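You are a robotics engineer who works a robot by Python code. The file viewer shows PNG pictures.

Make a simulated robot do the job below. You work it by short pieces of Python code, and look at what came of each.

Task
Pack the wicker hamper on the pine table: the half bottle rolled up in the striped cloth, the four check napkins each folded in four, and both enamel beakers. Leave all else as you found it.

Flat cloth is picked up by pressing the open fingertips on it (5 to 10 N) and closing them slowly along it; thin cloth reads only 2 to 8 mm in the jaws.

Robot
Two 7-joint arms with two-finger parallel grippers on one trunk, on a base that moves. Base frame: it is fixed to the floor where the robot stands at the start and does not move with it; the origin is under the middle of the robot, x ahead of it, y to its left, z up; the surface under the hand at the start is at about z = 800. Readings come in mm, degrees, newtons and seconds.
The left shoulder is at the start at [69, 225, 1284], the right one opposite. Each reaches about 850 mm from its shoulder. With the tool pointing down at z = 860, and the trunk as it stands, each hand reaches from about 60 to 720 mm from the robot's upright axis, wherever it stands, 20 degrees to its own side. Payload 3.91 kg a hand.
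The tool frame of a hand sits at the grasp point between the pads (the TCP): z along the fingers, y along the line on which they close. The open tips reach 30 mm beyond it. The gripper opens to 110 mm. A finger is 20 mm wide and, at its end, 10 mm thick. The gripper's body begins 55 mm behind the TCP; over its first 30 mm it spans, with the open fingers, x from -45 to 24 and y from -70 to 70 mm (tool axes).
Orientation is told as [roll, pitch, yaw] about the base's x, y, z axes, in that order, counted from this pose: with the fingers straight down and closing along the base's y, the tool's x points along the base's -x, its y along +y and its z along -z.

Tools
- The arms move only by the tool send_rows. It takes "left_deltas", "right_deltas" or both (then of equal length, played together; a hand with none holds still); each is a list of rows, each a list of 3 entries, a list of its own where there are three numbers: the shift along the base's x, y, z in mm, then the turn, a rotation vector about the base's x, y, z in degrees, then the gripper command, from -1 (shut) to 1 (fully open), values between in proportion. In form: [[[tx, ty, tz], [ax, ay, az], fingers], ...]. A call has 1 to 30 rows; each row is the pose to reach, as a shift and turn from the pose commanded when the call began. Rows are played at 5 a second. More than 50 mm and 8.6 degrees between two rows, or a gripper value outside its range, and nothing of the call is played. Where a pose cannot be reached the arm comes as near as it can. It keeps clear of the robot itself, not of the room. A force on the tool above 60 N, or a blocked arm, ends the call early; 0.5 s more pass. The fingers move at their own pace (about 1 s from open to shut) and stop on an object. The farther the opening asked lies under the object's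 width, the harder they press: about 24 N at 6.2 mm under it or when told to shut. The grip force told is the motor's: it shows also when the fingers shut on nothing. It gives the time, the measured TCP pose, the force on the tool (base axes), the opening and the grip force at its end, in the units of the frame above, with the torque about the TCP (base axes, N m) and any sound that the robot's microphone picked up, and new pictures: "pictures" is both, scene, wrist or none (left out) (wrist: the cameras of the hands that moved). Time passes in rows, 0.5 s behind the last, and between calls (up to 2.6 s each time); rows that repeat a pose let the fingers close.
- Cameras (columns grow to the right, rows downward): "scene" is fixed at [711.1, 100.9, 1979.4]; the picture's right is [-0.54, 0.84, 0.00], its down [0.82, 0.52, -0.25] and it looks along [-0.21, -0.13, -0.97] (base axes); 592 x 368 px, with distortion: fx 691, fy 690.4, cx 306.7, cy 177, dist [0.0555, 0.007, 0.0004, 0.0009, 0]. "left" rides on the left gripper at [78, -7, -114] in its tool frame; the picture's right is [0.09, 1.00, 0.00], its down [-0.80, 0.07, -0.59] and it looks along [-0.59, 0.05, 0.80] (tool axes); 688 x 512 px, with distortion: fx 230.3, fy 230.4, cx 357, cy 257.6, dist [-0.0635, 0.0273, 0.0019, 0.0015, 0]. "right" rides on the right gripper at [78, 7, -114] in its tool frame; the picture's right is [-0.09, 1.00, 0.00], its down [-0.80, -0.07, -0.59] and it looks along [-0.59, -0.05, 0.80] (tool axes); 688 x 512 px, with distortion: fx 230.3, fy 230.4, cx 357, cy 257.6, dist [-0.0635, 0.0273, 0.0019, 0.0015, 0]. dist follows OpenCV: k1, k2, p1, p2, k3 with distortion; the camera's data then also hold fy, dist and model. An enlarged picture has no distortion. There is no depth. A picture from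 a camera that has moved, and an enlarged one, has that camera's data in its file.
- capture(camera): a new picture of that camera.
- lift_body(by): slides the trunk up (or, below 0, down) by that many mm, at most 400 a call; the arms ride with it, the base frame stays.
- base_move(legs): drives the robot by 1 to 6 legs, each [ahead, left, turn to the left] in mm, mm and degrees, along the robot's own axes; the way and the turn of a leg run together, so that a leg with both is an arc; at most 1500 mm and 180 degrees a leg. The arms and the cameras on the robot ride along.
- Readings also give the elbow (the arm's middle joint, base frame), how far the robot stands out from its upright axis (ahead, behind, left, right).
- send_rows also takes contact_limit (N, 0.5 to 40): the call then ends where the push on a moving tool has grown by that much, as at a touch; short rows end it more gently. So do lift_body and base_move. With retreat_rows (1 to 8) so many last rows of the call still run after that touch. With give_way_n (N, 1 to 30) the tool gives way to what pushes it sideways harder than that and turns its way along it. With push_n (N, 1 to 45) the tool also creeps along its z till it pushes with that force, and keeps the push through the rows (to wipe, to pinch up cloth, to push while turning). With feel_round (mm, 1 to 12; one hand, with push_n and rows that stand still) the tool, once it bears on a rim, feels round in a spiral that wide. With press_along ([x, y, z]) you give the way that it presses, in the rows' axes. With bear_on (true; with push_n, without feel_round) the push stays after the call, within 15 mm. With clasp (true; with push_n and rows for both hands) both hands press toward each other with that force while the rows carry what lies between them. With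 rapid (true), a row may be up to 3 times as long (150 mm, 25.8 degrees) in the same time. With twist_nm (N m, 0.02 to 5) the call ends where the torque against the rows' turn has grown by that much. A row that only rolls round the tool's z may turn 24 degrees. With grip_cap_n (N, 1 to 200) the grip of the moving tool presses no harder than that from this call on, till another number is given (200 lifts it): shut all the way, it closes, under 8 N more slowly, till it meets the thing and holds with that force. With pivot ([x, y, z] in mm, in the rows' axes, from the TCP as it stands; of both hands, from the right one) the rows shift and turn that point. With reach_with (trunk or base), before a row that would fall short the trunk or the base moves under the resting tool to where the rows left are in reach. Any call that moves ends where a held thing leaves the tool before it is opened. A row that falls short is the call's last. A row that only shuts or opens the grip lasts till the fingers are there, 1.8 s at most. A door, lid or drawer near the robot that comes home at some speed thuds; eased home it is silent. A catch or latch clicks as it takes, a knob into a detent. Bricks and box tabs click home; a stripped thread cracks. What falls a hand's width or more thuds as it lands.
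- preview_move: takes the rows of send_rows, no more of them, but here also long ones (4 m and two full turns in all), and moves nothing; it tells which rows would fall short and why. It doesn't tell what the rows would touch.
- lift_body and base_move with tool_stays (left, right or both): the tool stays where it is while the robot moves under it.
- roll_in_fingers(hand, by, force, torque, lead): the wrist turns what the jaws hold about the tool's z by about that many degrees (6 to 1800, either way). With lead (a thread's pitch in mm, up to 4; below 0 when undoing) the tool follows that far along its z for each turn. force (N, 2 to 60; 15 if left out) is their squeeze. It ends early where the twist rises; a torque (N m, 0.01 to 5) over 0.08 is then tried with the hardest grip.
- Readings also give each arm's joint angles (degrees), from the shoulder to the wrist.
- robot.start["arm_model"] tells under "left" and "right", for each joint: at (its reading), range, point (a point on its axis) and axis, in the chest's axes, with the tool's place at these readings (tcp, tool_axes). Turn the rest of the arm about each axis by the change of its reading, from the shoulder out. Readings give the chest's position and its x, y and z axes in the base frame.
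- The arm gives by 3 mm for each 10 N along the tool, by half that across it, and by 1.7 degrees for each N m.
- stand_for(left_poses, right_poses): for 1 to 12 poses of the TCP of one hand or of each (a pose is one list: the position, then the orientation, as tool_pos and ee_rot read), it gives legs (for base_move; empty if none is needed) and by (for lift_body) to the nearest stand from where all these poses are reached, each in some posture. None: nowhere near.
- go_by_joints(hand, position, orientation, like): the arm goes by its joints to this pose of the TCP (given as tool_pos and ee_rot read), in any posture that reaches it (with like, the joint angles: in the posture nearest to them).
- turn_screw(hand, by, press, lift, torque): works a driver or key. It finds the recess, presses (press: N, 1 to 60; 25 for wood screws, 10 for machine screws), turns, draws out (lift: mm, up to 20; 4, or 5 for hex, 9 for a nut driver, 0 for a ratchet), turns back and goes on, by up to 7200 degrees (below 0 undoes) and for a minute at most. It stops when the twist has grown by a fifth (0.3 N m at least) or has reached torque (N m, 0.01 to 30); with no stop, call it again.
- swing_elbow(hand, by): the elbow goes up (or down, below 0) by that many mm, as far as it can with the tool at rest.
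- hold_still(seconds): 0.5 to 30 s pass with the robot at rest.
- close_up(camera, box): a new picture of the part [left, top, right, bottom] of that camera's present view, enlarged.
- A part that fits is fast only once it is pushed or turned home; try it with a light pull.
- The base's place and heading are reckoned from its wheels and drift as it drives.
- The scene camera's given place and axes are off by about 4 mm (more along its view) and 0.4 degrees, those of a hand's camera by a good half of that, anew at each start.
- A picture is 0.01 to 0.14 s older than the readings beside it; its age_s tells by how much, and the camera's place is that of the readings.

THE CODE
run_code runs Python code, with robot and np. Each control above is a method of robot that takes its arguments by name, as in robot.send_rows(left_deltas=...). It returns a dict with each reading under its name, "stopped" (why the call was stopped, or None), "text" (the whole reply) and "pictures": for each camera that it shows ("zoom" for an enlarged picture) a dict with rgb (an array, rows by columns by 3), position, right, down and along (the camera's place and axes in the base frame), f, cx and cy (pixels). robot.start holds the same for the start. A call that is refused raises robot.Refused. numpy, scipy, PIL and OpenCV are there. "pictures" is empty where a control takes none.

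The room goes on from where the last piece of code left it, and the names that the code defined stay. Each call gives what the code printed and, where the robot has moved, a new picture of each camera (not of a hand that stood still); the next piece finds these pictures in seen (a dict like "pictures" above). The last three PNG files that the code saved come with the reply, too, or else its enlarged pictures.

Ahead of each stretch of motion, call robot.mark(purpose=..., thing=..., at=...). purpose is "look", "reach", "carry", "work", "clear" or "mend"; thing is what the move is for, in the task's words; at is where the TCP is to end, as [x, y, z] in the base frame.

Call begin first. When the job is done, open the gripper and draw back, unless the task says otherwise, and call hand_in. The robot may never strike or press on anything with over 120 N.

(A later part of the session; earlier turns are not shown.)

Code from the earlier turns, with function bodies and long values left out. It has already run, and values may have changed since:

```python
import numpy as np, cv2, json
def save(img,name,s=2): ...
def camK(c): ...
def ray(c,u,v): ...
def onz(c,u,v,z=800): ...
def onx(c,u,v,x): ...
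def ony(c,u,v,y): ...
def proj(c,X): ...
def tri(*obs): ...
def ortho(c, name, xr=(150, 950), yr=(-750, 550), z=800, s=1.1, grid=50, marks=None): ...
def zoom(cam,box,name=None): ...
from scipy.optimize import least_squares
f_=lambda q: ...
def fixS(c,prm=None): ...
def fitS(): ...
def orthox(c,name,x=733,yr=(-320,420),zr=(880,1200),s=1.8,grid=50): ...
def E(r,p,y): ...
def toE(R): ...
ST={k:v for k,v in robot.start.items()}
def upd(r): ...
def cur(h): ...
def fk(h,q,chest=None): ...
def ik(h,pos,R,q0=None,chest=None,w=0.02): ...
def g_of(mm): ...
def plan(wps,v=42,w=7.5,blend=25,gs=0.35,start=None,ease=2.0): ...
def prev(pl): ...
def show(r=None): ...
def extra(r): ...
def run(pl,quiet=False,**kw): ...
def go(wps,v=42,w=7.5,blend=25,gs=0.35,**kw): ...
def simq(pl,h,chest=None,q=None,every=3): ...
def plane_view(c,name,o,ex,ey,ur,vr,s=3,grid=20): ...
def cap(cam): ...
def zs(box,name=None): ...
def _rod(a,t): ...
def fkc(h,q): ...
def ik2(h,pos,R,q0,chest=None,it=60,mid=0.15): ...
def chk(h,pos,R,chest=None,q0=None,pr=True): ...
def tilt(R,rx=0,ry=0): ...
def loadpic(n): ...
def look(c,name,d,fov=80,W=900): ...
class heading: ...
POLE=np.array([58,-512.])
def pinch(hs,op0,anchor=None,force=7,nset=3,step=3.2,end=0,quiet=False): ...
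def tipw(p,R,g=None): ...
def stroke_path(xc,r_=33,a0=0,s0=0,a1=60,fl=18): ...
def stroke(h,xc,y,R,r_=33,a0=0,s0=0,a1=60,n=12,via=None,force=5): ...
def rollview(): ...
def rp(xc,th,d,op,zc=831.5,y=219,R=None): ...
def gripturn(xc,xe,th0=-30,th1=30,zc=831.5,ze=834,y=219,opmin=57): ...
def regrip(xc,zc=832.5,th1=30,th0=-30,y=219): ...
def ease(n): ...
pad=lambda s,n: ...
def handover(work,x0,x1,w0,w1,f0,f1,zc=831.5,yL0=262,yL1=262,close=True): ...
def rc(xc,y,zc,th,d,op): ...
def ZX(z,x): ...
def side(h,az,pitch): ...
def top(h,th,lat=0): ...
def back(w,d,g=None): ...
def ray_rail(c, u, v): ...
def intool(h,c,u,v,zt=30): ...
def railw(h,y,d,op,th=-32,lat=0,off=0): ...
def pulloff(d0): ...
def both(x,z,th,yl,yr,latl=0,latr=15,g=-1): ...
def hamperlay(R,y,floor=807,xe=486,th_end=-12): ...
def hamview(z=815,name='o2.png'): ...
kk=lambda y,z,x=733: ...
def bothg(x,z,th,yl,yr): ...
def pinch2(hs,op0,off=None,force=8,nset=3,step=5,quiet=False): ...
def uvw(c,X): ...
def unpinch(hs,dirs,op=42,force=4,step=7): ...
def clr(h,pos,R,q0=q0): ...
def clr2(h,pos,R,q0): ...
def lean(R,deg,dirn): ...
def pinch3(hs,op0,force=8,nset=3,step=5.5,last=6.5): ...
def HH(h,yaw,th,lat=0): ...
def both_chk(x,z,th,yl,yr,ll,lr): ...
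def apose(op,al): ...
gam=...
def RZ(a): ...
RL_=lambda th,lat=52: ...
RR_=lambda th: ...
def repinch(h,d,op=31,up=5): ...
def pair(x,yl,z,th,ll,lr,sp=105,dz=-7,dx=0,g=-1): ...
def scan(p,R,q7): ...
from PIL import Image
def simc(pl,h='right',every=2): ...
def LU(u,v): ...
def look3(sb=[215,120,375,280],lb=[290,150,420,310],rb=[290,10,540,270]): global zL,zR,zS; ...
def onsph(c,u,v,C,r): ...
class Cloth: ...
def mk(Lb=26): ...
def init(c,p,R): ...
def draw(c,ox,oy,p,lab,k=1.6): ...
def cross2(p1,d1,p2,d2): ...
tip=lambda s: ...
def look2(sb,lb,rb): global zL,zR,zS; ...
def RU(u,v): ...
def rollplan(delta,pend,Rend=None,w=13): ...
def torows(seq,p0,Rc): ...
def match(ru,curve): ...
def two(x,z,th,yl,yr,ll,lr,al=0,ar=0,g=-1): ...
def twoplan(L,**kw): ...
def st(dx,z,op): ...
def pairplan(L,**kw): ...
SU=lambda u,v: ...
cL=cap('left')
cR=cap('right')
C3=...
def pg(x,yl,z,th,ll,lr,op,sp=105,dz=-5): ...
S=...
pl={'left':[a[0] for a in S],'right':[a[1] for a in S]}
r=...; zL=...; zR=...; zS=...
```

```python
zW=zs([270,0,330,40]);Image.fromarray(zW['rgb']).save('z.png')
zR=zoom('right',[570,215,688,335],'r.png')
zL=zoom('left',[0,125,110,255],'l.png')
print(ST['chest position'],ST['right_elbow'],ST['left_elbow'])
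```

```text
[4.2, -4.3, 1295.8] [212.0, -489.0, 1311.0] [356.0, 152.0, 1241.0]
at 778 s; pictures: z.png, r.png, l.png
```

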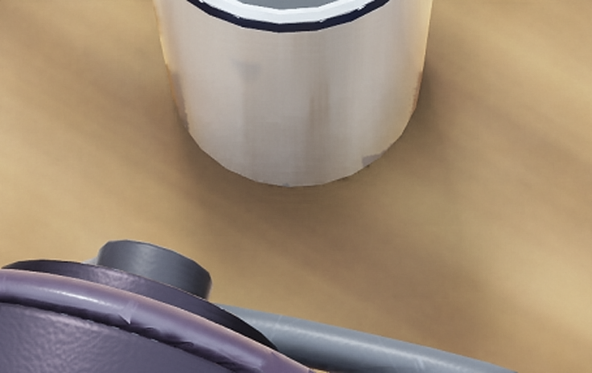

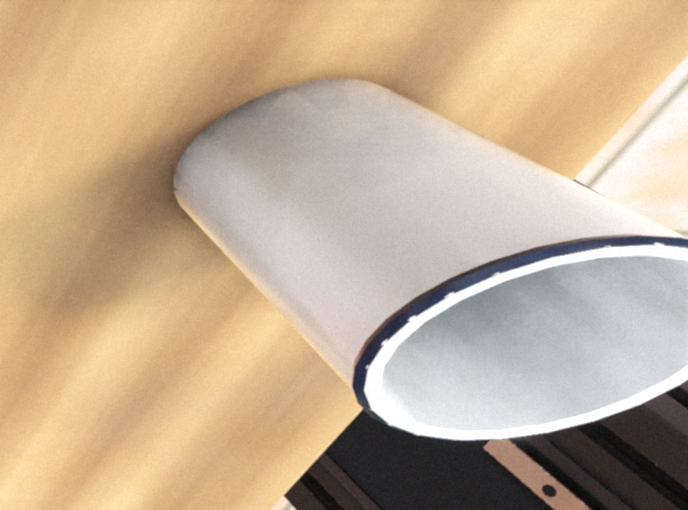

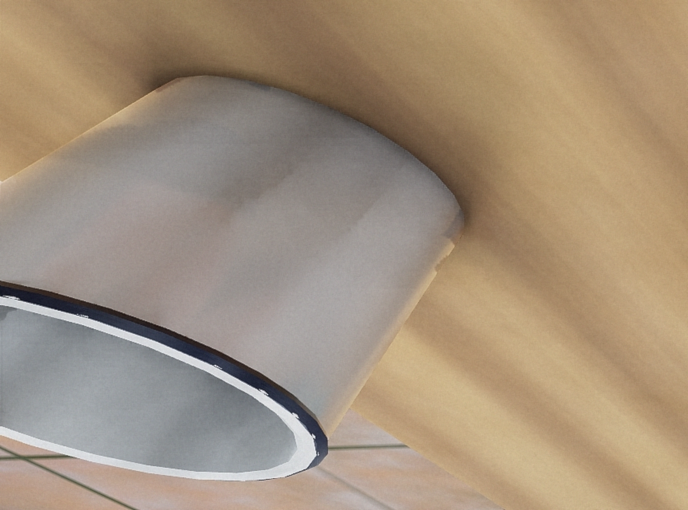

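```python
def fitc(P):
    P=np.array(P)[:,:2];s=least_squares(lambda a:np.hypot(P[:,0]-a[0],P[:,1]-a[1])-a[2],[*P.mean(0),30]);return s.x.round(1),round(float(np.sqrt(np.mean(s.fun**2))),2)
print('base R',fitc([onz(zR,u,v,800) for u,v in[(174,185),(185,150),(225,115),(280,90),(335,79),(372,82)]]))
print('base L',fitc([onz(zL,u,v,800) for u,v in[(175,78),(230,77),(300,97),(370,130),(430,170),(463,215)]]))
print('base S',fitc([onz(zW,u,v,800) for u,v in[(188,135),(215,163),(255,182),(295,187),(345,176),(390,150),(415,115)]]))
for z_ in(876,882,888,894):
    print(z_,'rimR',fitc([onz(zR,u,v,z_) for u,v in[(363,395),(385,350),(450,298),(540,260),(640,245),(420,435),(500,440),(600,422),(680,387)]]),'rimL',fitc([onz(zL,u,v,z_) for u,v in[(10,297),(120,328),(230,372),(305,425),(315,455),(250,480),(130,470),(10,437)]]))
q0=np.array(ST['right_joint angles'],float)
for psi in(20,45,70,95):
    for tl in(20,30,40):
        print(psi,tl,scan(np.array([203,-253,862.]),E(0,tl,psi),120))
```

```text
base R (array([ 201.4, -253.7,   25. ]), 0.23)
base L (array([ 192.4, -260. ,   25.8]), 0.21)
base S (array([ 200.7, -258.1,   26.1]), 0.16)
876 rimR (array([ 203.3, -255.4,   29.7]), 0.36) rimL (array([ 194.1, -258.6,   30.2]), 0.33)
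882 rimR (array([ 211.5, -261.1,   28.7]), 0.35) rimL (array([ 204.6, -252.4,   29. ]), 0.32)
888 rimR (array([ 219.7, -266.7,   27.7]), 0.34) rimL (array([ 215. , -246.1,   27.8]), 0.31)
894 rimR (array([ 228. , -272.4,   26.7]), 0.32) rimL (array([ 225.5, -239.8,   26.6]), 0.29)
20 20 -100:148(0,q5 -83) -115:165(0,q5 -76) -130:185(0,q5 -68) -144:211(0,q5 -58)
20 30 -100:159(147,q5 -83) -115:192(0,q5 -81) -130:212(0,q5 -72) -144:235(0,q5 -60)
20 40 -100:173(627,q5 -83) -115:210(55,q5 -83) -130:232(0,q5 -76) -144:252(0,q5 -63)
45 20 -100:149(110,q5 -83) -115:188(0,q5 -82) -130:210(0,q5 -73) -144:237(0,q5 -61)
45 30 -100:162(720,q5 -83) -115:209(142,q5 -83) -130:238(0,q5 -78) -144:260(0,q5 -64)
45 40 -100:182(1815,q5 -83) -115:232(564,q5 -83) -130:256(0,q5 -83) -144:273(0,q5 -68)
70 20 -100:143(268,q5 -83) -115:188(57,q5 -83) -130:226(0,q5 -78) -144:252(0,q5 -65)
70 30 -100:151(1254,q5 -83) -115:212(574,q5 -83) -130:254(12,q5 -83) -144:274(0,q5 -70)
70 40 -100:165(2943,q5 -83) -115:248(1414,q5 -83) -130:271(163,q5 -83) -144:282(0,q5 -74)
95 20 -100:134(248,q5 -83) -115:178(113,q5 -83) -130:231(0,q5 -83) -144:259(0,q5 -69)
95 30 -100:132(1188,q5 -83) -115:186(886,q5 -83) -130:259(221,q5 -83) -144:280(0,q5 -78)
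95 40 -100:128(2805,q5 -83) -115:208(2372,q5 -83) -130:281(647,q5 -83) -144:284(3,q5 -83)
at 778 s; pictures: none, as the robot has not moved
```

```python
ch=np.array(ST['chest position'],float)
def chk(p,R,dz=0,q=(80,35,-120,50,-45,10,0)):
    q,ep,er=ik('right',np.array(p,float),R,np.array(q,float),ch+[0,0,dz]);P_=fk('right',q,ch+[0,0,dz])[0]
    return 'q%s err %.0f/%.1f post %.0f'%(q.round(0),ep,er,np.linalg.norm(P_[3][:2]-POLE))
for psi,tl in[(105,30),(115,25),(115,30),(115,35),(125,30)]:
    R=E(0,tl,psi);p=np.array([606,-572,860.])-18*R.as_matrix()[:,2]
    print('far',psi,tl,chk(p,R),'|',chk(p,R,-100))
for psi,tl in[(90,0),(90,15),(105,15),(105,25)]:
    R=E(0,tl,psi);p=np.array([513,-572,860.])-18*R.as_matrix()[:,2]
    print('near',psi,tl,chk(p,R))
for psi,tl in[(90,0),(90,15),(70,15),(45,15),(45,25),(70,25)]:
    R=E(0,tl,psi);p=np.array([322,-12,853.])-18*R.as_matrix()[:,2]
    print('blue',psi,tl,chk(p,R,q=(100,10,-130,100,-60,10,90)))
cR=cap('right');Image.fromarray(cR['rgb'][:260,100:560]).resize((1380,780),Image.LANCZOS).save('r.png')
ortho(zs([0,0,160,150]),'o2.png',xr=(420,730),yr=(-660,-470),s=3,grid=20,z=808)
```

```text
far 105 30 q[  80.   34. -131.   33.  -52.    2.   -2.] err 0/0.0 post 295 | q[  97.   42. -131.   49.  -62.   -3.   -3.] err 0/0.0 post 264
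far 115 25 q[  83.   39. -132.   38.  -47.    6.  -11.] err 0/0.0 post 275 | q[  99.   46. -131.   52.  -58.    2.  -14.] err 0/0.0 post 244
far 115 30 q[  84.   40. -132.   44.  -46.   -2.   -8.] err 0/0.0 post 269 | q[ 100.   47. -132.   57.  -57.   -6.  -11.] err 0/0.0 post 238
far 115 35 q[  84.   41. -133.   48.  -45.   -9.   -6.] err 0/0.0 post 267 | q[ 100.   48. -133.   61.  -56.  -12.   -8.] err 0/0.0 post 235
far 125 30 q[  87.   45. -134.   51.  -40.   -4.  -17.] err 0/0.0 post 248 | q[ 102.   52. -133.   62.  -52.   -7.  -21.] err 0/0.0 post 214
near 90 0 q[  83.   50. -124.   39.  -59.   27.   -2.] err 0/0.0 post 225
near 90 15 q[  86.   52. -124.   53.  -59.    4.    7.] err 0/0.0 post 215
near 105 15 q[  89.   56. -127.   59.  -54.    3.   -6.] err 0/0.0 post 197
near 105 25 q[  90.   56. -129.   67.  -53.  -11.    0.] err 0/0.0 post 196
blue 90 0 q[  94.    5. -127.  108.  -54.   -7.  100.] err 0/0.0 post 416
blue 90 15 q[  94.  -10. -127.   98.  -66.    3.  106.] err 0/0.0 post 465
blue 70 15 q[  91.   -6. -125.   95.  -68.    6.  120.] err 0/0.0 post 455
blue 45 15 q[  88.   -1. -121.   93.  -69.    8.  139.] err 0/0.0 post 437
blue 45 25 q[  87.   -9. -123.   81.  -75.   19.  133.] err 0/0.0 post 461
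blue 70 25 q[  90.  -16. -127.   84.  -75.   16.  117.] err 0/0.0 post 482
at 778 s; pictures: r.png, o2.png
```

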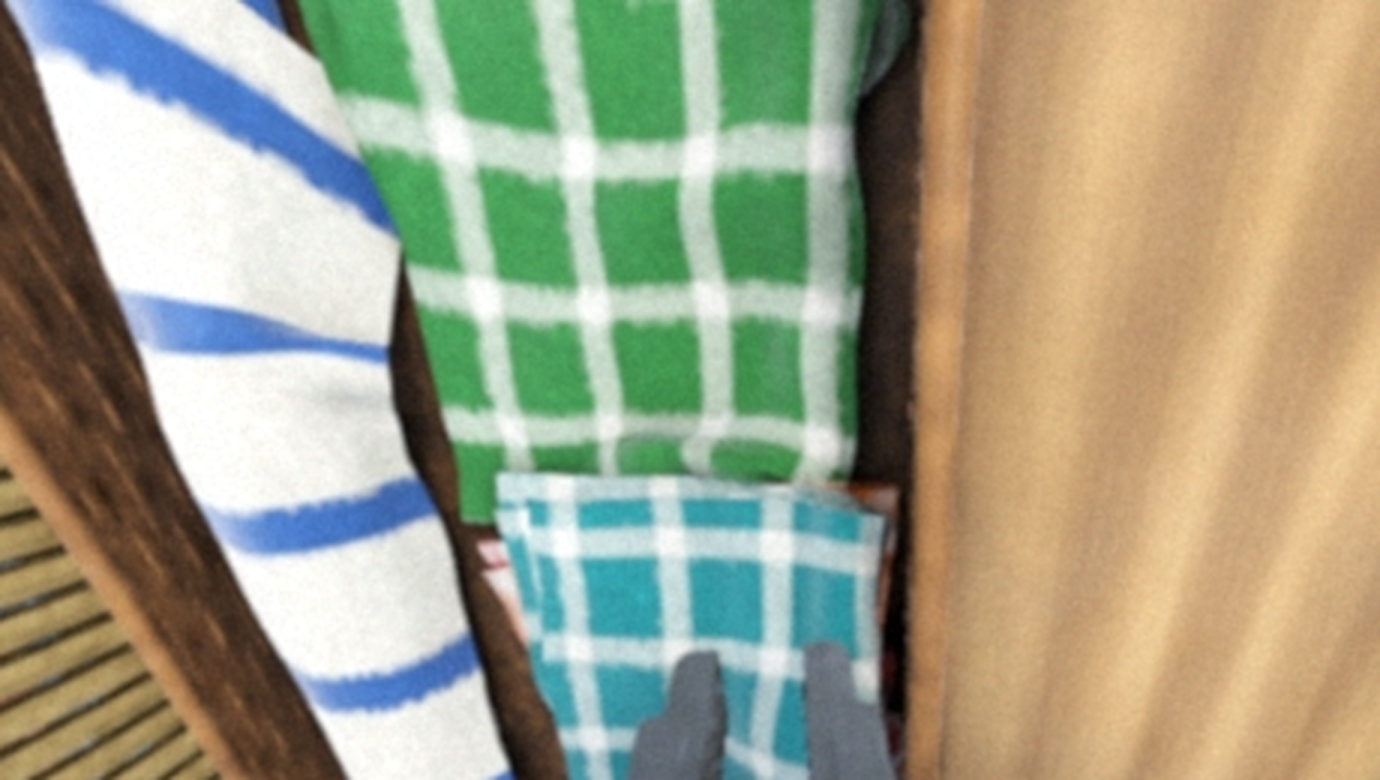

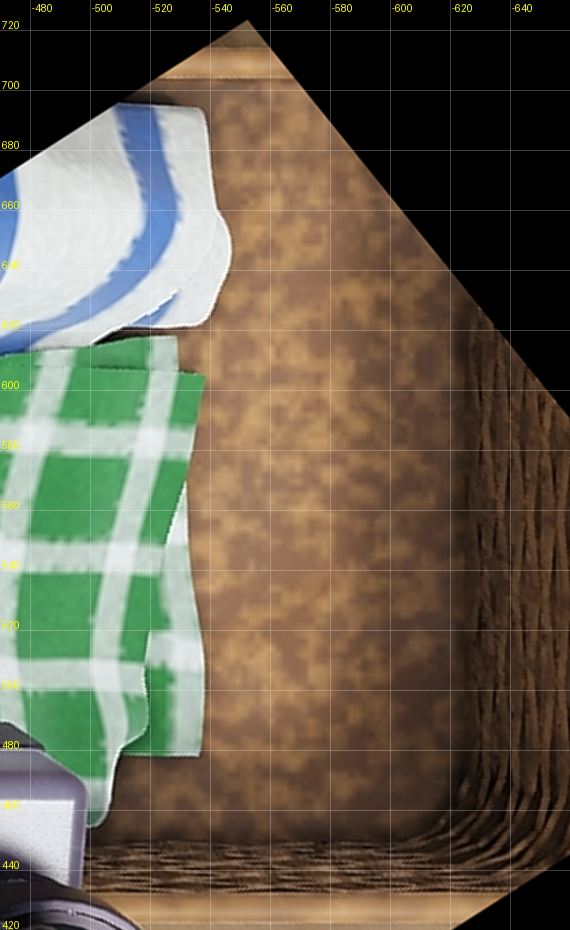

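```python
RW=E(0,33,60);zW_=RW.as_matrix()[:,2];AW=np.array([199,-257,853.])
pre=AW-105*zW_
WR=[(np.array([450,-315,975.]),E(0,6,84),g_of(40)),(np.array([345,-245,975.]),E(0,20,72),g_of(70)),(pre,RW,g_of(86))]
WL=[(np.array([470,-130,990.]),HH('left',-90,-8,18),g_of(30)),(np.array([440,70,1020.]),HH('left',-90,-6,14),g_of(55)),(np.array([400,250,1020.]),HH('left',-90,-5,10),g_of(70))]
pl=plan({'left':WL,'right':WR},v=36,w=6,blend=25)
simc(pl,every=2);r=prev(pl)
```

```text
0 [ 472. -345.  949.] q [ 100.   63. -119.  102.  -65.   -5.   38.] err 0 0.0 elbow [ 220. -488. 1312.] wrist [ 450. -339. 1138.] post 152
2 [ 451. -319.  970.] q [ 102.   58. -118.  104.  -75.   -3.   51.] err 0 0.0 elbow [ 244. -472. 1323.] wrist [ 449. -300. 1159.] post 173
4 [ 419. -294.  975.] q [ 102.   54. -117.  110.  -81.   -3.   65.] err 0 0.0 elbow [ 259. -460. 1326.] wrist [ 425. -261. 1162.] post 187
6 [ 383. -270.  975.] q [ 104.   48. -121.  117.  -83.   -3.   80.] err 0 0.0 elbow [ 279. -440. 1337.] wrist [ 395. -223. 1159.] post 206
8 [ 346. -247.  973.] q [ 106.   40. -125.  122.  -83.    0.   96.] err 0 0.0 elbow [ 304. -408. 1351.] wrist [ 366. -186. 1152.] post 230
10 [ 303. -232.  963.] q [ 104.   33. -126.  126.  -83.    3.  110.] err 0 0.0 elbow [ 326. -376. 1348.] wrist [ 334. -159. 1136.] post 248
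12 [ 259. -217.  950.] q [ 100.   26. -127.  128.  -83.    5.  124.] err 0 0.0 elbow [ 346. -342. 1332.] wrist [ 302. -134. 1115.] post 262
14 [ 228. -207.  941.] q [  96.   21. -127.  128.  -83.    7.  133.] err 0 0.0 elbow [ 356. -319. 1315.] wrist [ 279. -118. 1100.] post 270
every row is in reach
at 778 s; pictures: scene
```

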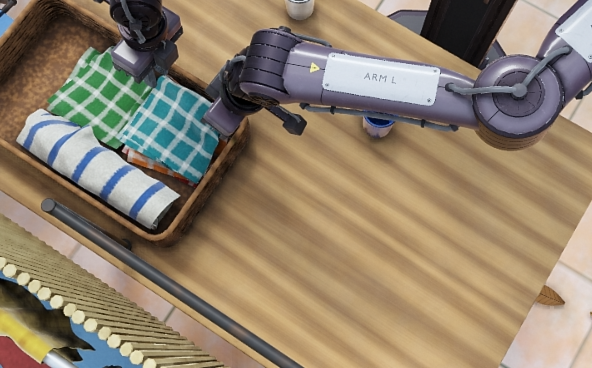

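```python
robot.mark(purpose='reach',thing='white enamel beaker',at=list(map(float,(AW-14*zW_).round(0))))
r=run(pl);e_=np.array(ST['right_elbow']);print(e_,np.linalg.norm(e_[:2]-POLE))
zR=zoom('right',[270,170,440,310]);Image.fromarray(zR['rgb']).resize((1376,1020),Image.LANCZOS).save('r.png')
hamview(z=840)
```

```text
>> left joints allow a turn about the tool's z of: [220.0, -120.0]
  >> right joints allow a turn about the tool's z of: [40.0, -310.0]
  >> stops so far: 1
L [399.7, 249.5, 1020.8] [4.8, -10.3, -90.9] F [0.1, -0.1, 0.2] op 70.2 gf 0.1 q [93, 72, -96, 123, -76, 2, 51]
R [227.5, -205.3, 941.9] [0.2, 33.4, 60.4] F [1.0, -3.3, -2.5] op 86.3 gf 0.0 q [105, 14, -134, 129, -72, 12, 135]
t 781.7 chest [2.5, 0.0, 1295.5] base [4.0, 0.6, -0.1]
[ 358. -284. 1356.] 376.807643234582
at 782 s; pictures: scene, right, left, r.png, o2.png
```

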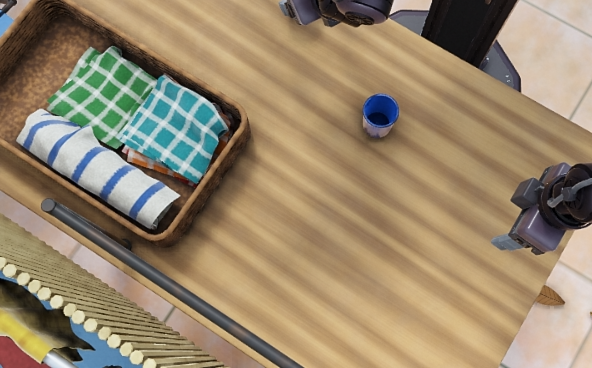

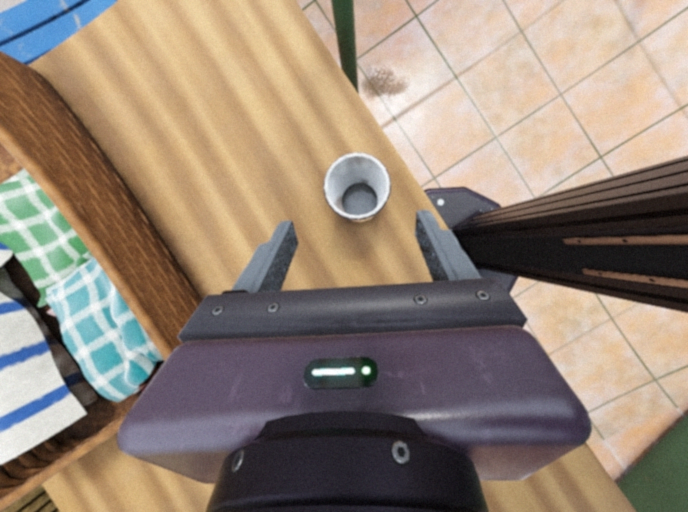

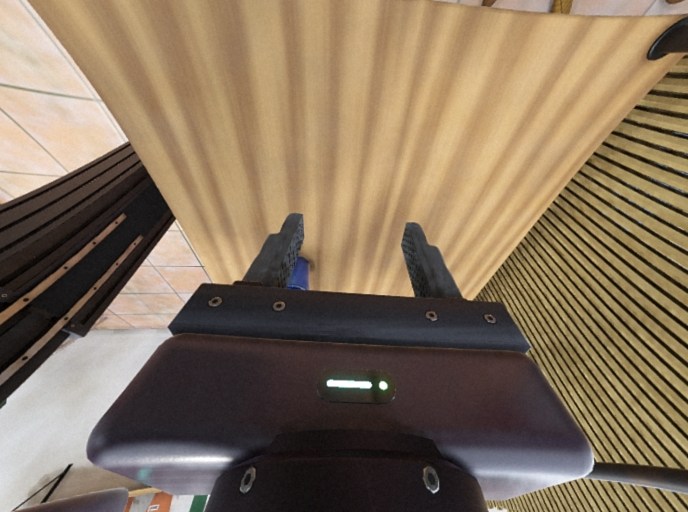

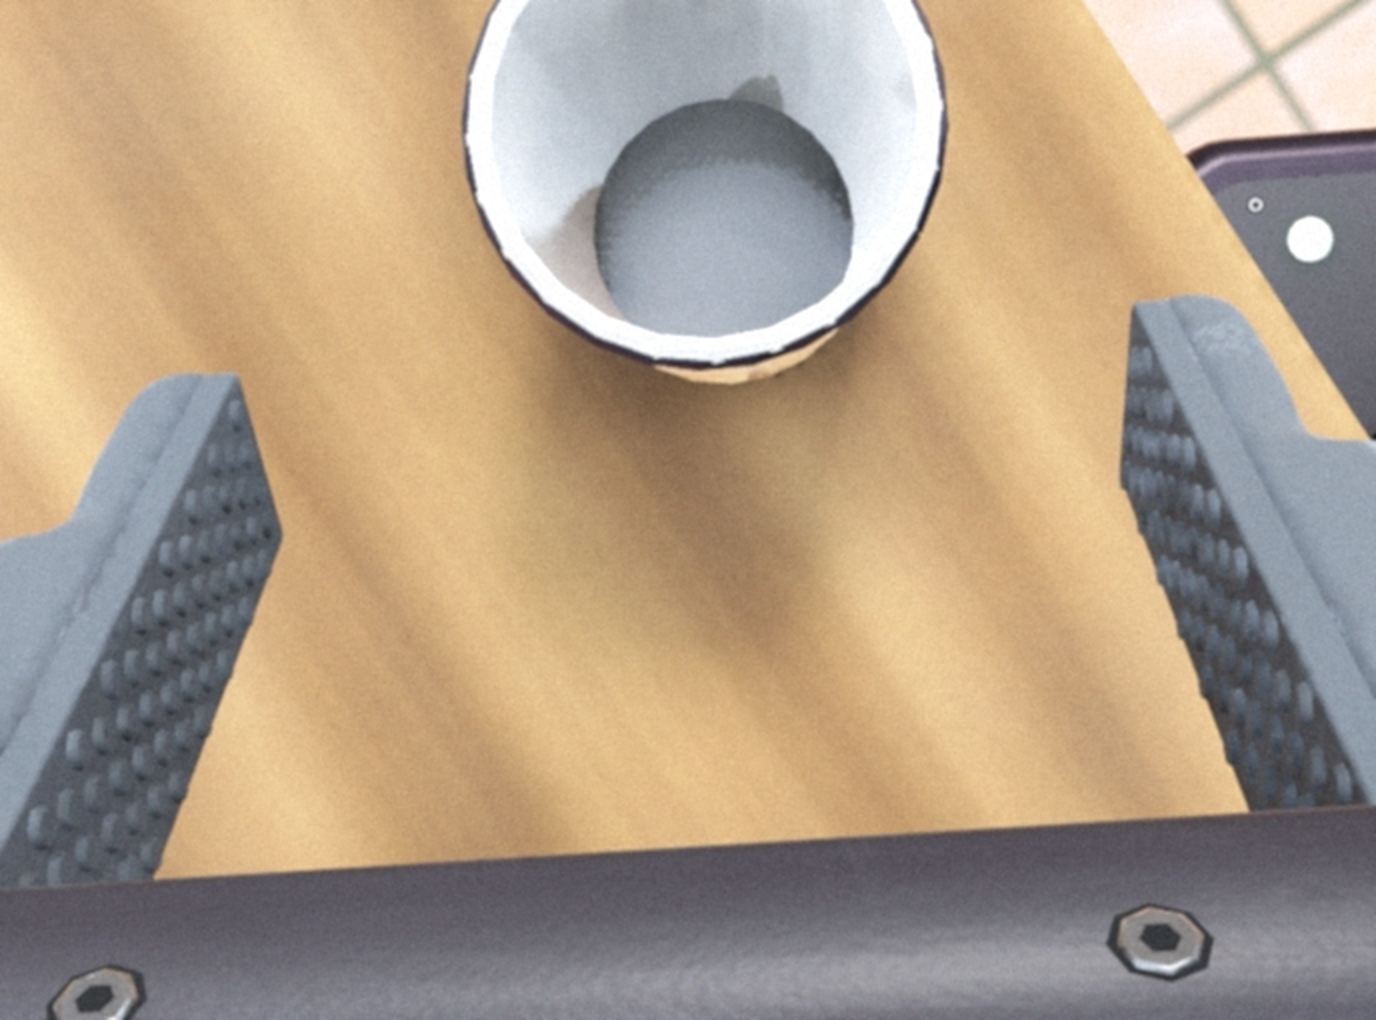

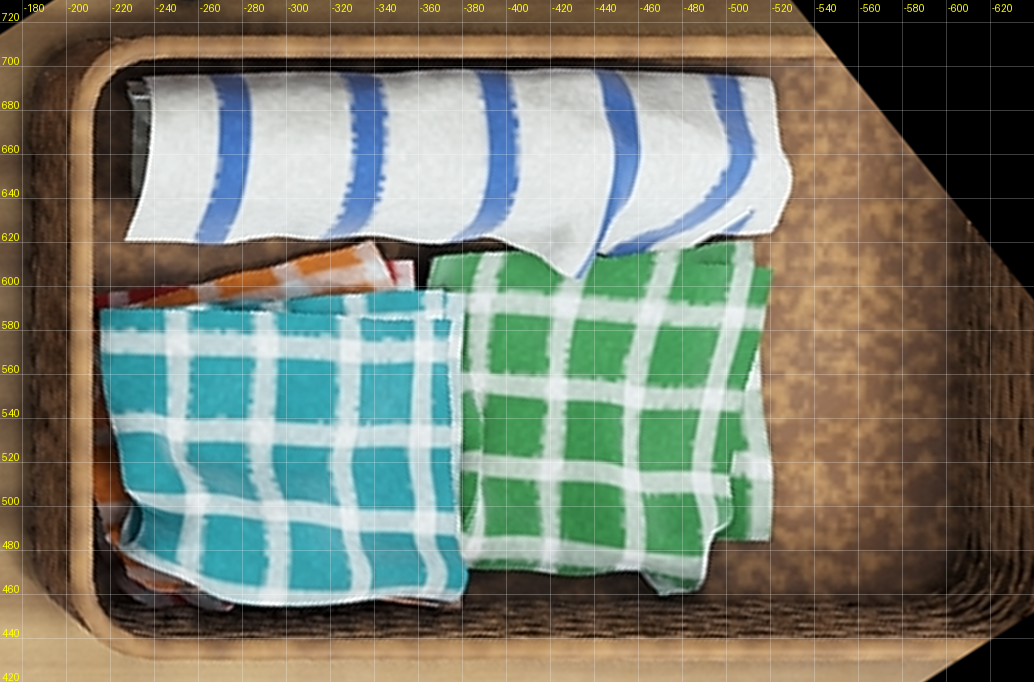

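```python
for z_ in(872,875,878):
    print(z_,fitc([onz(zR,u/2,v/2,z_) for u,v in[(493,3),(465,100),(478,215),(530,298),(620,355),(700,367),(800,348),(880,295),(935,205),(948,120),(922,15)]]))
print('inner floor',fitc([onz(zR,u/2,v/2,804) for u,v in[(595,230),(612,165),(660,118),(725,98),(790,115),(835,165),(853,225),(605,280)]]))
zB=zs([350,85,410,145],'z.png')
```

```text
872 (array([ 199.3, -254. ,   30.2]), 0.19)
875 (array([ 199.6, -253.2,   29.7]), 0.19)
878 (array([ 199.9, -252.5,   29.3]), 0.19)
inner floor (array([ 199. , -254. ,   21.3]), 0.14)
at 782 s; pictures: z.png
```

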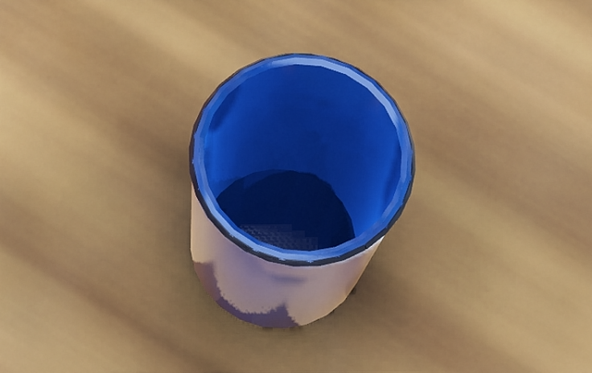

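```python
pR,RR=cur('right');M=RR.as_matrix()
print(proj(zR,[pR+M@np.array([10,-43.1,30]),pR+M@np.array([10,43.1,30])])*2)
AW=np.array([199.5,-254.5,851.]);pG=AW-14*zW_
robot.mark(purpose='reach',thing='white enamel beaker',at=list(map(float,pG.round(0))))
pl=plan({'right':[(pG,RW,g_of(80))]},v=22,w=5)
r=run(pl,quiet=True)
if not r['stopped']:
    r=run({'right':[(pG,RW,-1)]*2},grip_cap_n=16)
    zR=zoom('right',[270,140,440,310],'r.png')
```

```text
[[ 252.28606697  359.51107873]
 [1158.94084976  287.41976894]]
  >> right joints allow a turn about the tool's z of: [40.0, -300.0]
  >> stops so far: 1
  >> right joints allow a turn about the tool's z of: [40.0, -300.0]
  >> stops so far: 1
L [399.7, 249.5, 1020.8] [4.8, -10.3, -90.9] F [0.8, 0.5, -1.7] op 70.2 gf 0.2 q [92, 72, -96, 123, -76, 2, 50]
R [203.6, -246.8, 862.9] [0.3, 32.9, 60.3] F [0.0, -2.6, -1.5] op 57.9 gf 13.6 q [91, 18, -143, 123, -69, -5, 130]
t 784.9 chest [2.4, -0.0, 1296.3] base [3.9, 0.6, -0.1]
at 785 s; pictures: scene, right, r.png
```

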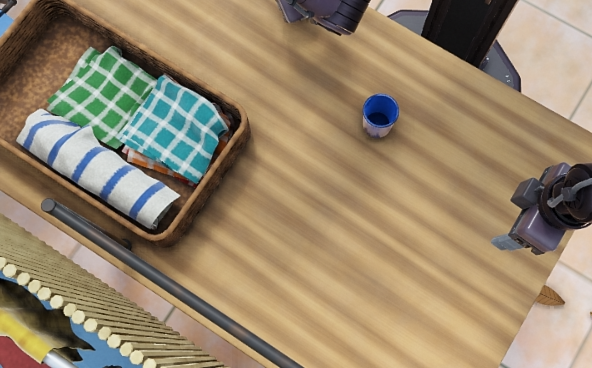

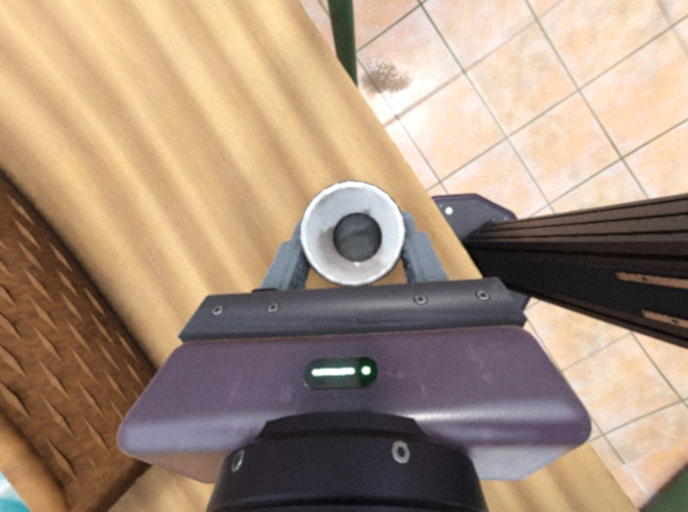

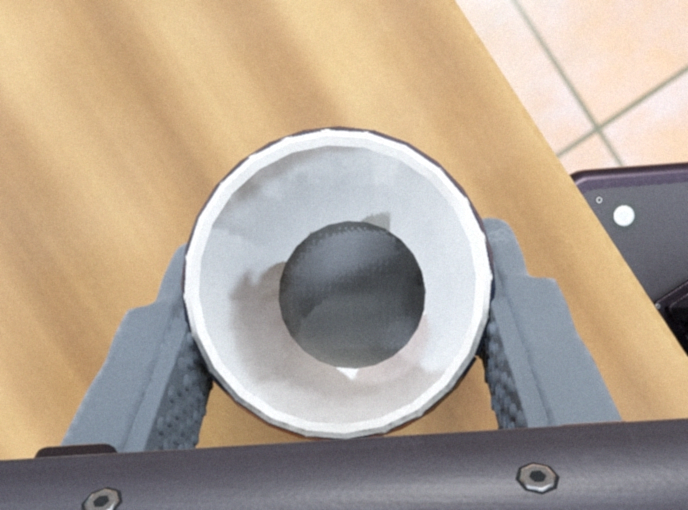

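```python
def bw(A,psi,tl=33,off=14,g=-1):
    R=E(0,tl,psi);return (np.array(A,float)-off*R.as_matrix()[:,2],R,g)
WR=[bw([215,-250,925],61),bw([320,-245,972],72),bw([490,-345,975],90),bw([585,-500,970],108),bw([606,-577,950],114)]
pl=plan({'right':WR},v=36,w=6,blend=30)
simc(pl,every=2);r=prev(pl)
if 'every row' in r['text']:
    robot.mark(purpose='carry',thing='white enamel beaker into the hamper',at=list(map(float,bw([606,-578,858],114)[0].round(0))))
    r=run(pl);e_=np.array(ST['right_elbow']);print(e_,np.linalg.norm(e_[:2]-POLE))
    zR=zoom('right',[200,100,520,300]);Image.fromarray(zR['rgb']).resize((1376,1020),Image.LANCZOS).save('r.png')
    ortho(cap('right'),'o2.png',xr=(420,730),yr=(-680,-480),s=3,grid=20,z=808)
```

```text
0 [ 207. -246.  877.] q [  94.   19. -142.  124.  -70.   -3.  129.] err 0 0.0 elbow [ 356. -310. 1299.] wrist [ 258. -157. 1037.] post 276
2 [ 231. -243.  935.] q [ 104.   22. -138.  130.  -74.    5.  127.] err 0 0.0 elbow [ 348. -321. 1349.] wrist [ 279. -151. 1094.] post 272
4 [ 288. -240.  967.] q [ 111.   21. -136.  126.  -78.   10.  115.] err 0 0.0 elbow [ 340. -318. 1384.] wrist [ 326. -144. 1127.] post 271
6 [ 349. -255.  983.] q [ 115.   21. -138.  118.  -78.   11.   99.] err 0 0.0 elbow [ 333. -318. 1403.] wrist [ 376. -155. 1143.] post 271
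8 [ 408. -289.  985.] q [ 116.   22. -144.  109.  -76.    8.   83.] err 0 0.0 elbow [ 329. -324. 1409.] wrist [ 424. -187. 1145.] post 269
10 [ 466. -325.  986.] q [ 115.   24. -146.   99.  -74.    5.   67.] err 0 0.0 elbow [ 327. -334. 1402.] wrist [ 471. -222. 1146.] post 266
12 [ 512. -375.  986.] q [ 113.   29. -146.   90.  -72.   -0.   50.] err 0 0.0 elbow [ 320. -360. 1387.] wrist [ 504. -271. 1145.] post 255
14 [ 547. -433.  984.] q [ 111.   35. -146.   82.  -67.   -5.   32.] err 0 0.0 elbow [ 309. -387. 1373.] wrist [ 527. -332. 1143.] post 242
16 [ 579. -494.  979.] q [ 108.   39. -146.   71.  -60.   -5.   15.] err 0 0.0 elbow [ 301. -405. 1356.] wrist [ 548. -395. 1139.] post 231
18 [ 599. -556.  965.] q [ 103.   42. -146.   59.  -52.   -2.    1.] err 0 0.0 elbow [ 297. -415. 1333.] wrist [ 559. -461. 1125.] post 226
19 [ 603. -570.  962.] q [ 101.   42. -146.   56.  -50.   -1.   -2.] err 0 0.0 elbow [ 297. -416. 1326.] wrist [ 561. -475. 1121.] post 225
every row is in reach
  >> right joints allow a turn about the tool's z of: [360.0, -170.0]
  >> stops so far: 1
L [399.9, 248.8, 1020.9] [4.8, -10.3, -91.0] F [0.2, 0.7, -0.9] op 70.2 gf 0.0 q [92, 73, -96, 124, -75, 1, 50]
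R [603.0, -571.5, 960.9] [-0.2, 32.8, 113.9] F [1.0, -0.1, -4.0] op 57.9 gf 14.2 q [94, 49, -124, 56, -57, -13, -14]
t 789.3 chest [3.8, -1.6, 1296.6] base [4.0, 0.6, -0.1]
[ 278. -442. 1300.] 230.8679276123039
at 789 s; pictures: scene, right, r.png, o2.png
```

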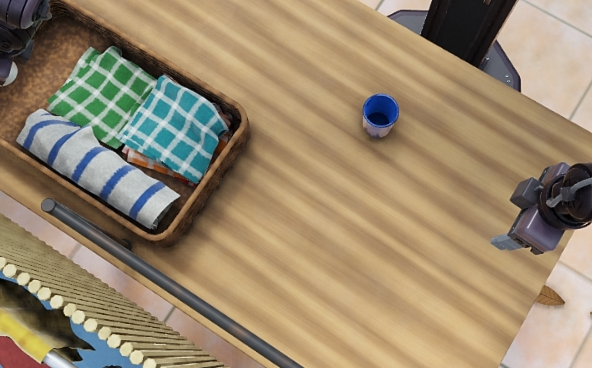

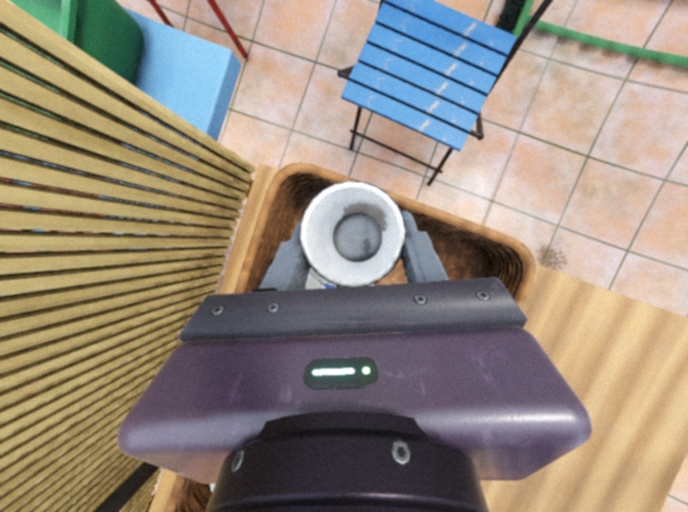

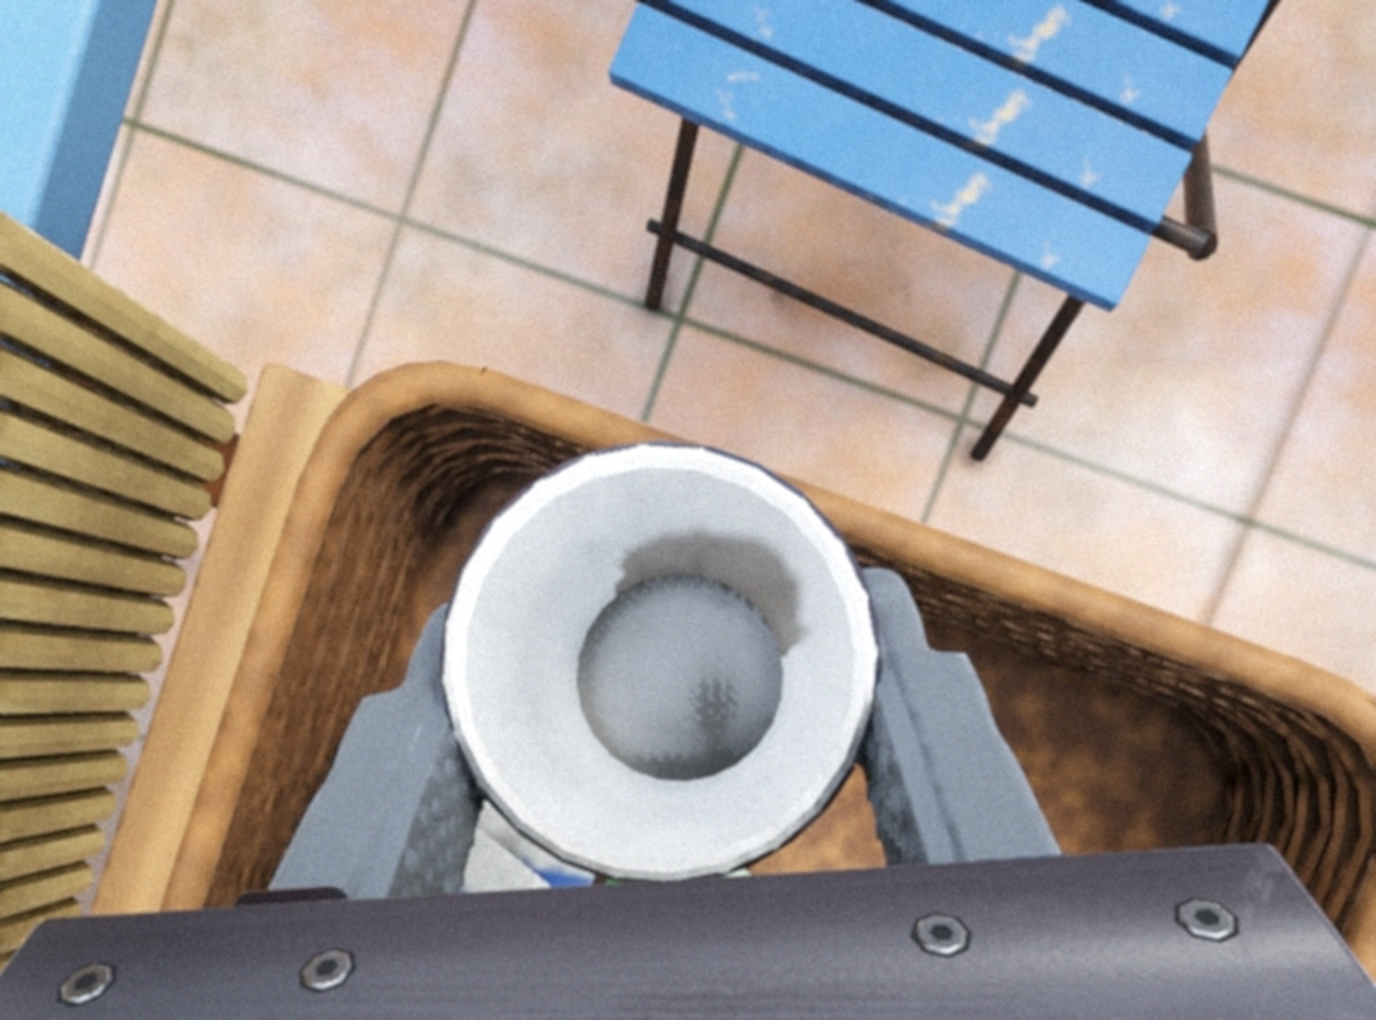

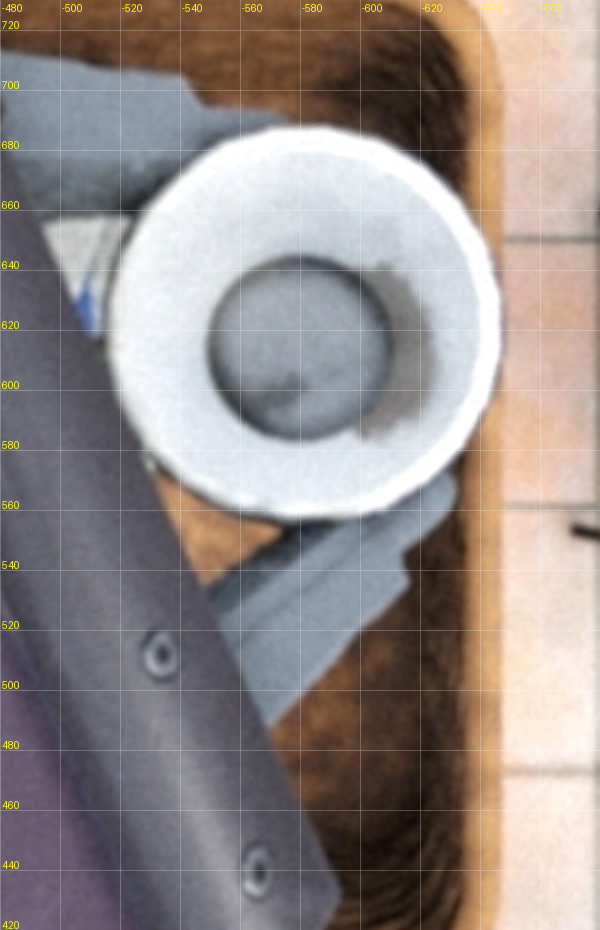

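```python
w=bw([606,-575,869],114)
robot.mark(purpose='carry',thing='white enamel beaker into the hamper',at=list(map(float,bw([606,-575,858],114)[0].round(0))))
r=go({'right':[w]},v=22,w=5)
if not r['stopped']:
    r=run({'right':[bw([606,-575,z_],114) for z_ in(865,862,859.5,857.5,855.5,853.5)]},contact_limit=5)
    print('A',(cur('right')[0]+14*cur('right')[1].as_matrix()[:,2]).round(1))
```

```text
>> right joints allow a turn about the tool's z of: [360.0, -170.0]
  >> stops so far: 1
L [399.9, 248.6, 1021.0] [4.8, -10.3, -90.9] F [0.0, 0.9, -1.6] op 70.2 gf 0.2 q [93, 72, -96, 124, -76, 2, 51]
R [602.7, -567.2, 880.5] [-0.2, 33.1, 114.0] F [1.7, -0.9, -2.5] op 57.9 gf 13.6 q [81, 44, -120, 46, -49, -13, -14]
t 791.5 chest [3.7, -1.7, 1294.3] base [4.0, 0.6, -0.1]
  >> right joints allow a turn about the tool's z of: [360.0, -170.0]
  >> stops so far: 1
  >> stopped in row 6 (right hand): the force on the tool changed by as much as was asked; the commanded pose now lies on the row's line, as far along as the tool got
STOPPED stopped in row 6 (right hand): the force on the tool changed by as much as was asked; the commanded pose now lies on the row's line, as far along as the tool got
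L [399.7, 248.6, 1020.9] [4.8, -10.3, -90.9] F [-1.3, 0.5, -1.5] op 70.2 gf 0.1 q [93, 72, -96, 124, -76, 2, 51]
R [603.4, -568.3, 869.6] [-0.1, 33.1, 113.9] F [2.7, -1.0, -1.4] op 57.8 gf 14.0 q [79, 42, -120, 43, -48, -12, -14]
t 793.5 chest [3.4, -1.3, 1294.2] base [4.0, 0.6, -0.1]
A [ 606.5 -575.3  857.9]
at 793 s; pictures: scene, right
```

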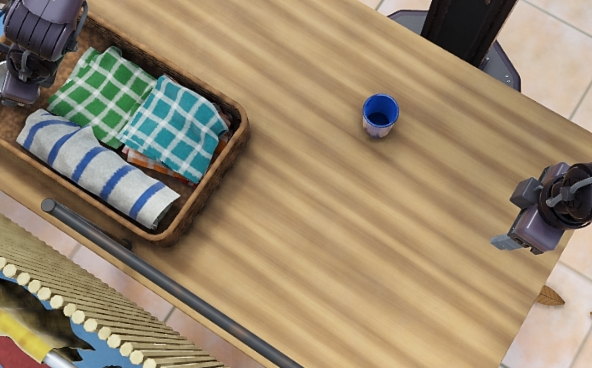

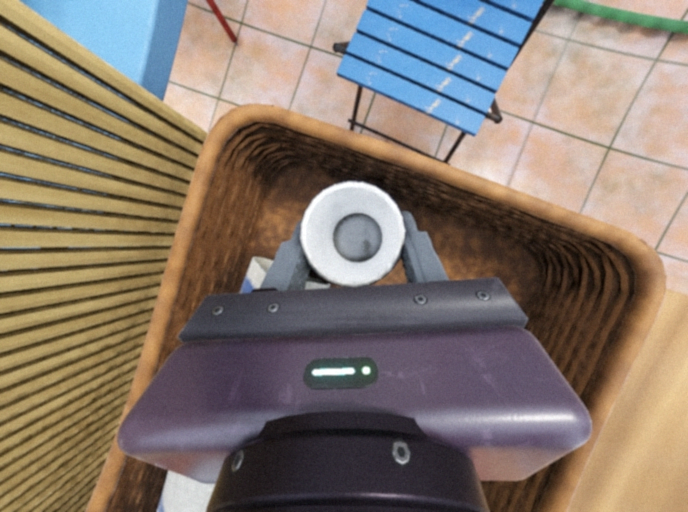

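```python
for z_ in(874,880):print(z_,fitc([onz(zB,u,v,z_) for u,v in[(190,158),(205,100),(250,62),(305,53),(370,80),(413,160),(385,235),(305,266),(230,240)]]))
print('base',fitc([onz(zB,u,v,800) for u,v in[(191,255),(205,290),(240,319),(280,328),(325,316),(358,280)]]))
pR,RR=cur('right');zz=RR.as_matrix()[:,2]
RB=E(0,15,90);zB_=RB.as_matrix()[:,2];AB=np.array([320,-12,851.])
robot.mark(purpose='clear',thing='let go of the white enamel beaker',at=list(map(float,(pR-70*zz).round(0))))
WR=[(pR-45*zz,RR,g_of(72)),(np.array([560,-480,965.]),E(0,28,108),g_of(76)),(np.array([440,-200,985.]),E(0,18,96),g_of(82)),(np.array([335,-5,975.]),RB,g_of(86)),(AB-100*zB_,RB,g_of(86))]
pl=plan({'right':WR},v=38,w=6,blend=22)
pl['right']=[(pR,RR,g_of(66)),(pR,RR,g_of(72)),(pR,RR,g_of(72))]+[(p,R,max(g,g_of(72))) for p,R,g in pl['right']]
simc(pl,every=3);r=prev(pl)
if 'every row' in r['text']:
    k=3
    r=run({'right':pl['right'][:k]},quiet=True);print(ST['right_opening'])
    robot.mark(purpose='reach',thing='blue enamel beaker',at=list(map(float,(AB-14*zB_).round(0))))
    r=run({'right':pl['right'][k:]})
    zR=zoom('right',[270,110,440,290]);Image.fromarray(zR['rgb']).resize((1376,1020),Image.LANCZOS).save('r.png')
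    zS=zs([0,0,160,150],'z.png')
```

```text
874 (array([320. , -16.1,  30.6]), 0.37)
880 (array([322.1, -15.5,  30.5]), 0.37)
base (array([319.6, -15.9,  25.4]), 0.03)
0 [ 603. -568.  870.] q [  78.   41. -120.   41.  -48.  -11.  -15.] err 0 0.0 elbow [ 299. -409. 1237.] wrist [ 561. -474. 1029.] post 228
3 [ 602. -566.  874.] q [  79.   42. -120.   43.  -49.  -12.  -14.] err 0 0.0 elbow [ 298. -413. 1241.] wrist [ 560. -471. 1033.] post 226
6 [ 594. -547.  904.] q [  85.   47. -120.   54.  -54.  -17.  -11.] err 0 0.0 elbow [ 285. -432. 1266.] wrist [ 552. -453. 1063.] post 213
9 [ 560. -479.  960.] q [  94.   52. -115.   73.  -71.  -20.    4.] err 0 0.0 elbow [ 269. -449. 1298.] wrist [ 532. -394. 1127.] post 198
12 [ 517. -380.  972.] q [  95.   50. -111.   88.  -83.  -19.   26.] err 0 0.0 elbow [ 277. -441. 1304.] wrist [ 498. -304. 1145.] post 205
15 [ 474. -279.  979.] q [ 103.   40. -120.  101.  -83.   -8.   51.] err 0 0.0 elbow [ 308. -403. 1337.] wrist [ 462. -213. 1157.] post 234
18 [ 429. -179.  984.] q [ 103.   28. -118.  108.  -83.   -0.   72.] err 0 0.0 elbow [ 338. -348. 1349.] wrist [ 423. -122. 1165.] post 261
21 [377. -82. 979.] q [ 101.   13. -113.  109.  -83.    4.   91.] err 0 0.0 elbow [ 362. -272. 1344.] wrist [ 374.  -29. 1161.] post 283
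24 [327.   5. 958.] q [  97.   -3. -111.  103.  -82.    6.  104.] err 0 0.0 elbow [ 367. -189. 1321.] wrist [ 327.   54. 1142.] post 288
25 [320.  14. 948.] q [  95.   -5. -112.  101.  -82.    5.  105.] err 0 0.0 elbow [ 366. -178. 1314.] wrist [ 320.   63. 1131.] post 288
every row is in reach
  >> left_mean force: [-1.51, 0.46, -1.41]
  >> right_mean force: [2.38, -0.8, -2.06]
  >> right joints allow a turn about the tool's z of: [360.0, -170.0]
  >> stops so far: 1
71.8
  >> right joints allow a turn about the tool's z of: [60.0, -100.0]
  >> stops so far: 1
L [399.8, 250.4, 1020.6] [4.8, -10.4, -90.9] F [1.3, 1.4, -0.8] op 70.2 gf 0.2 q [93, 72, -96, 124, -76, 2, 51]
R [320.3, 14.2, 946.9] [0.0, 15.1, 89.9] F [1.8, -0.8, -1.3] op 86.8 gf 0.0 q [106, -10, -120, 104, -69, 13, 110]
t 800.9 chest [2.4, 1.1, 1294.0] base [3.9, 0.6, -0.1]
at 801 s; pictures: scene, right, r.png, z.png
```

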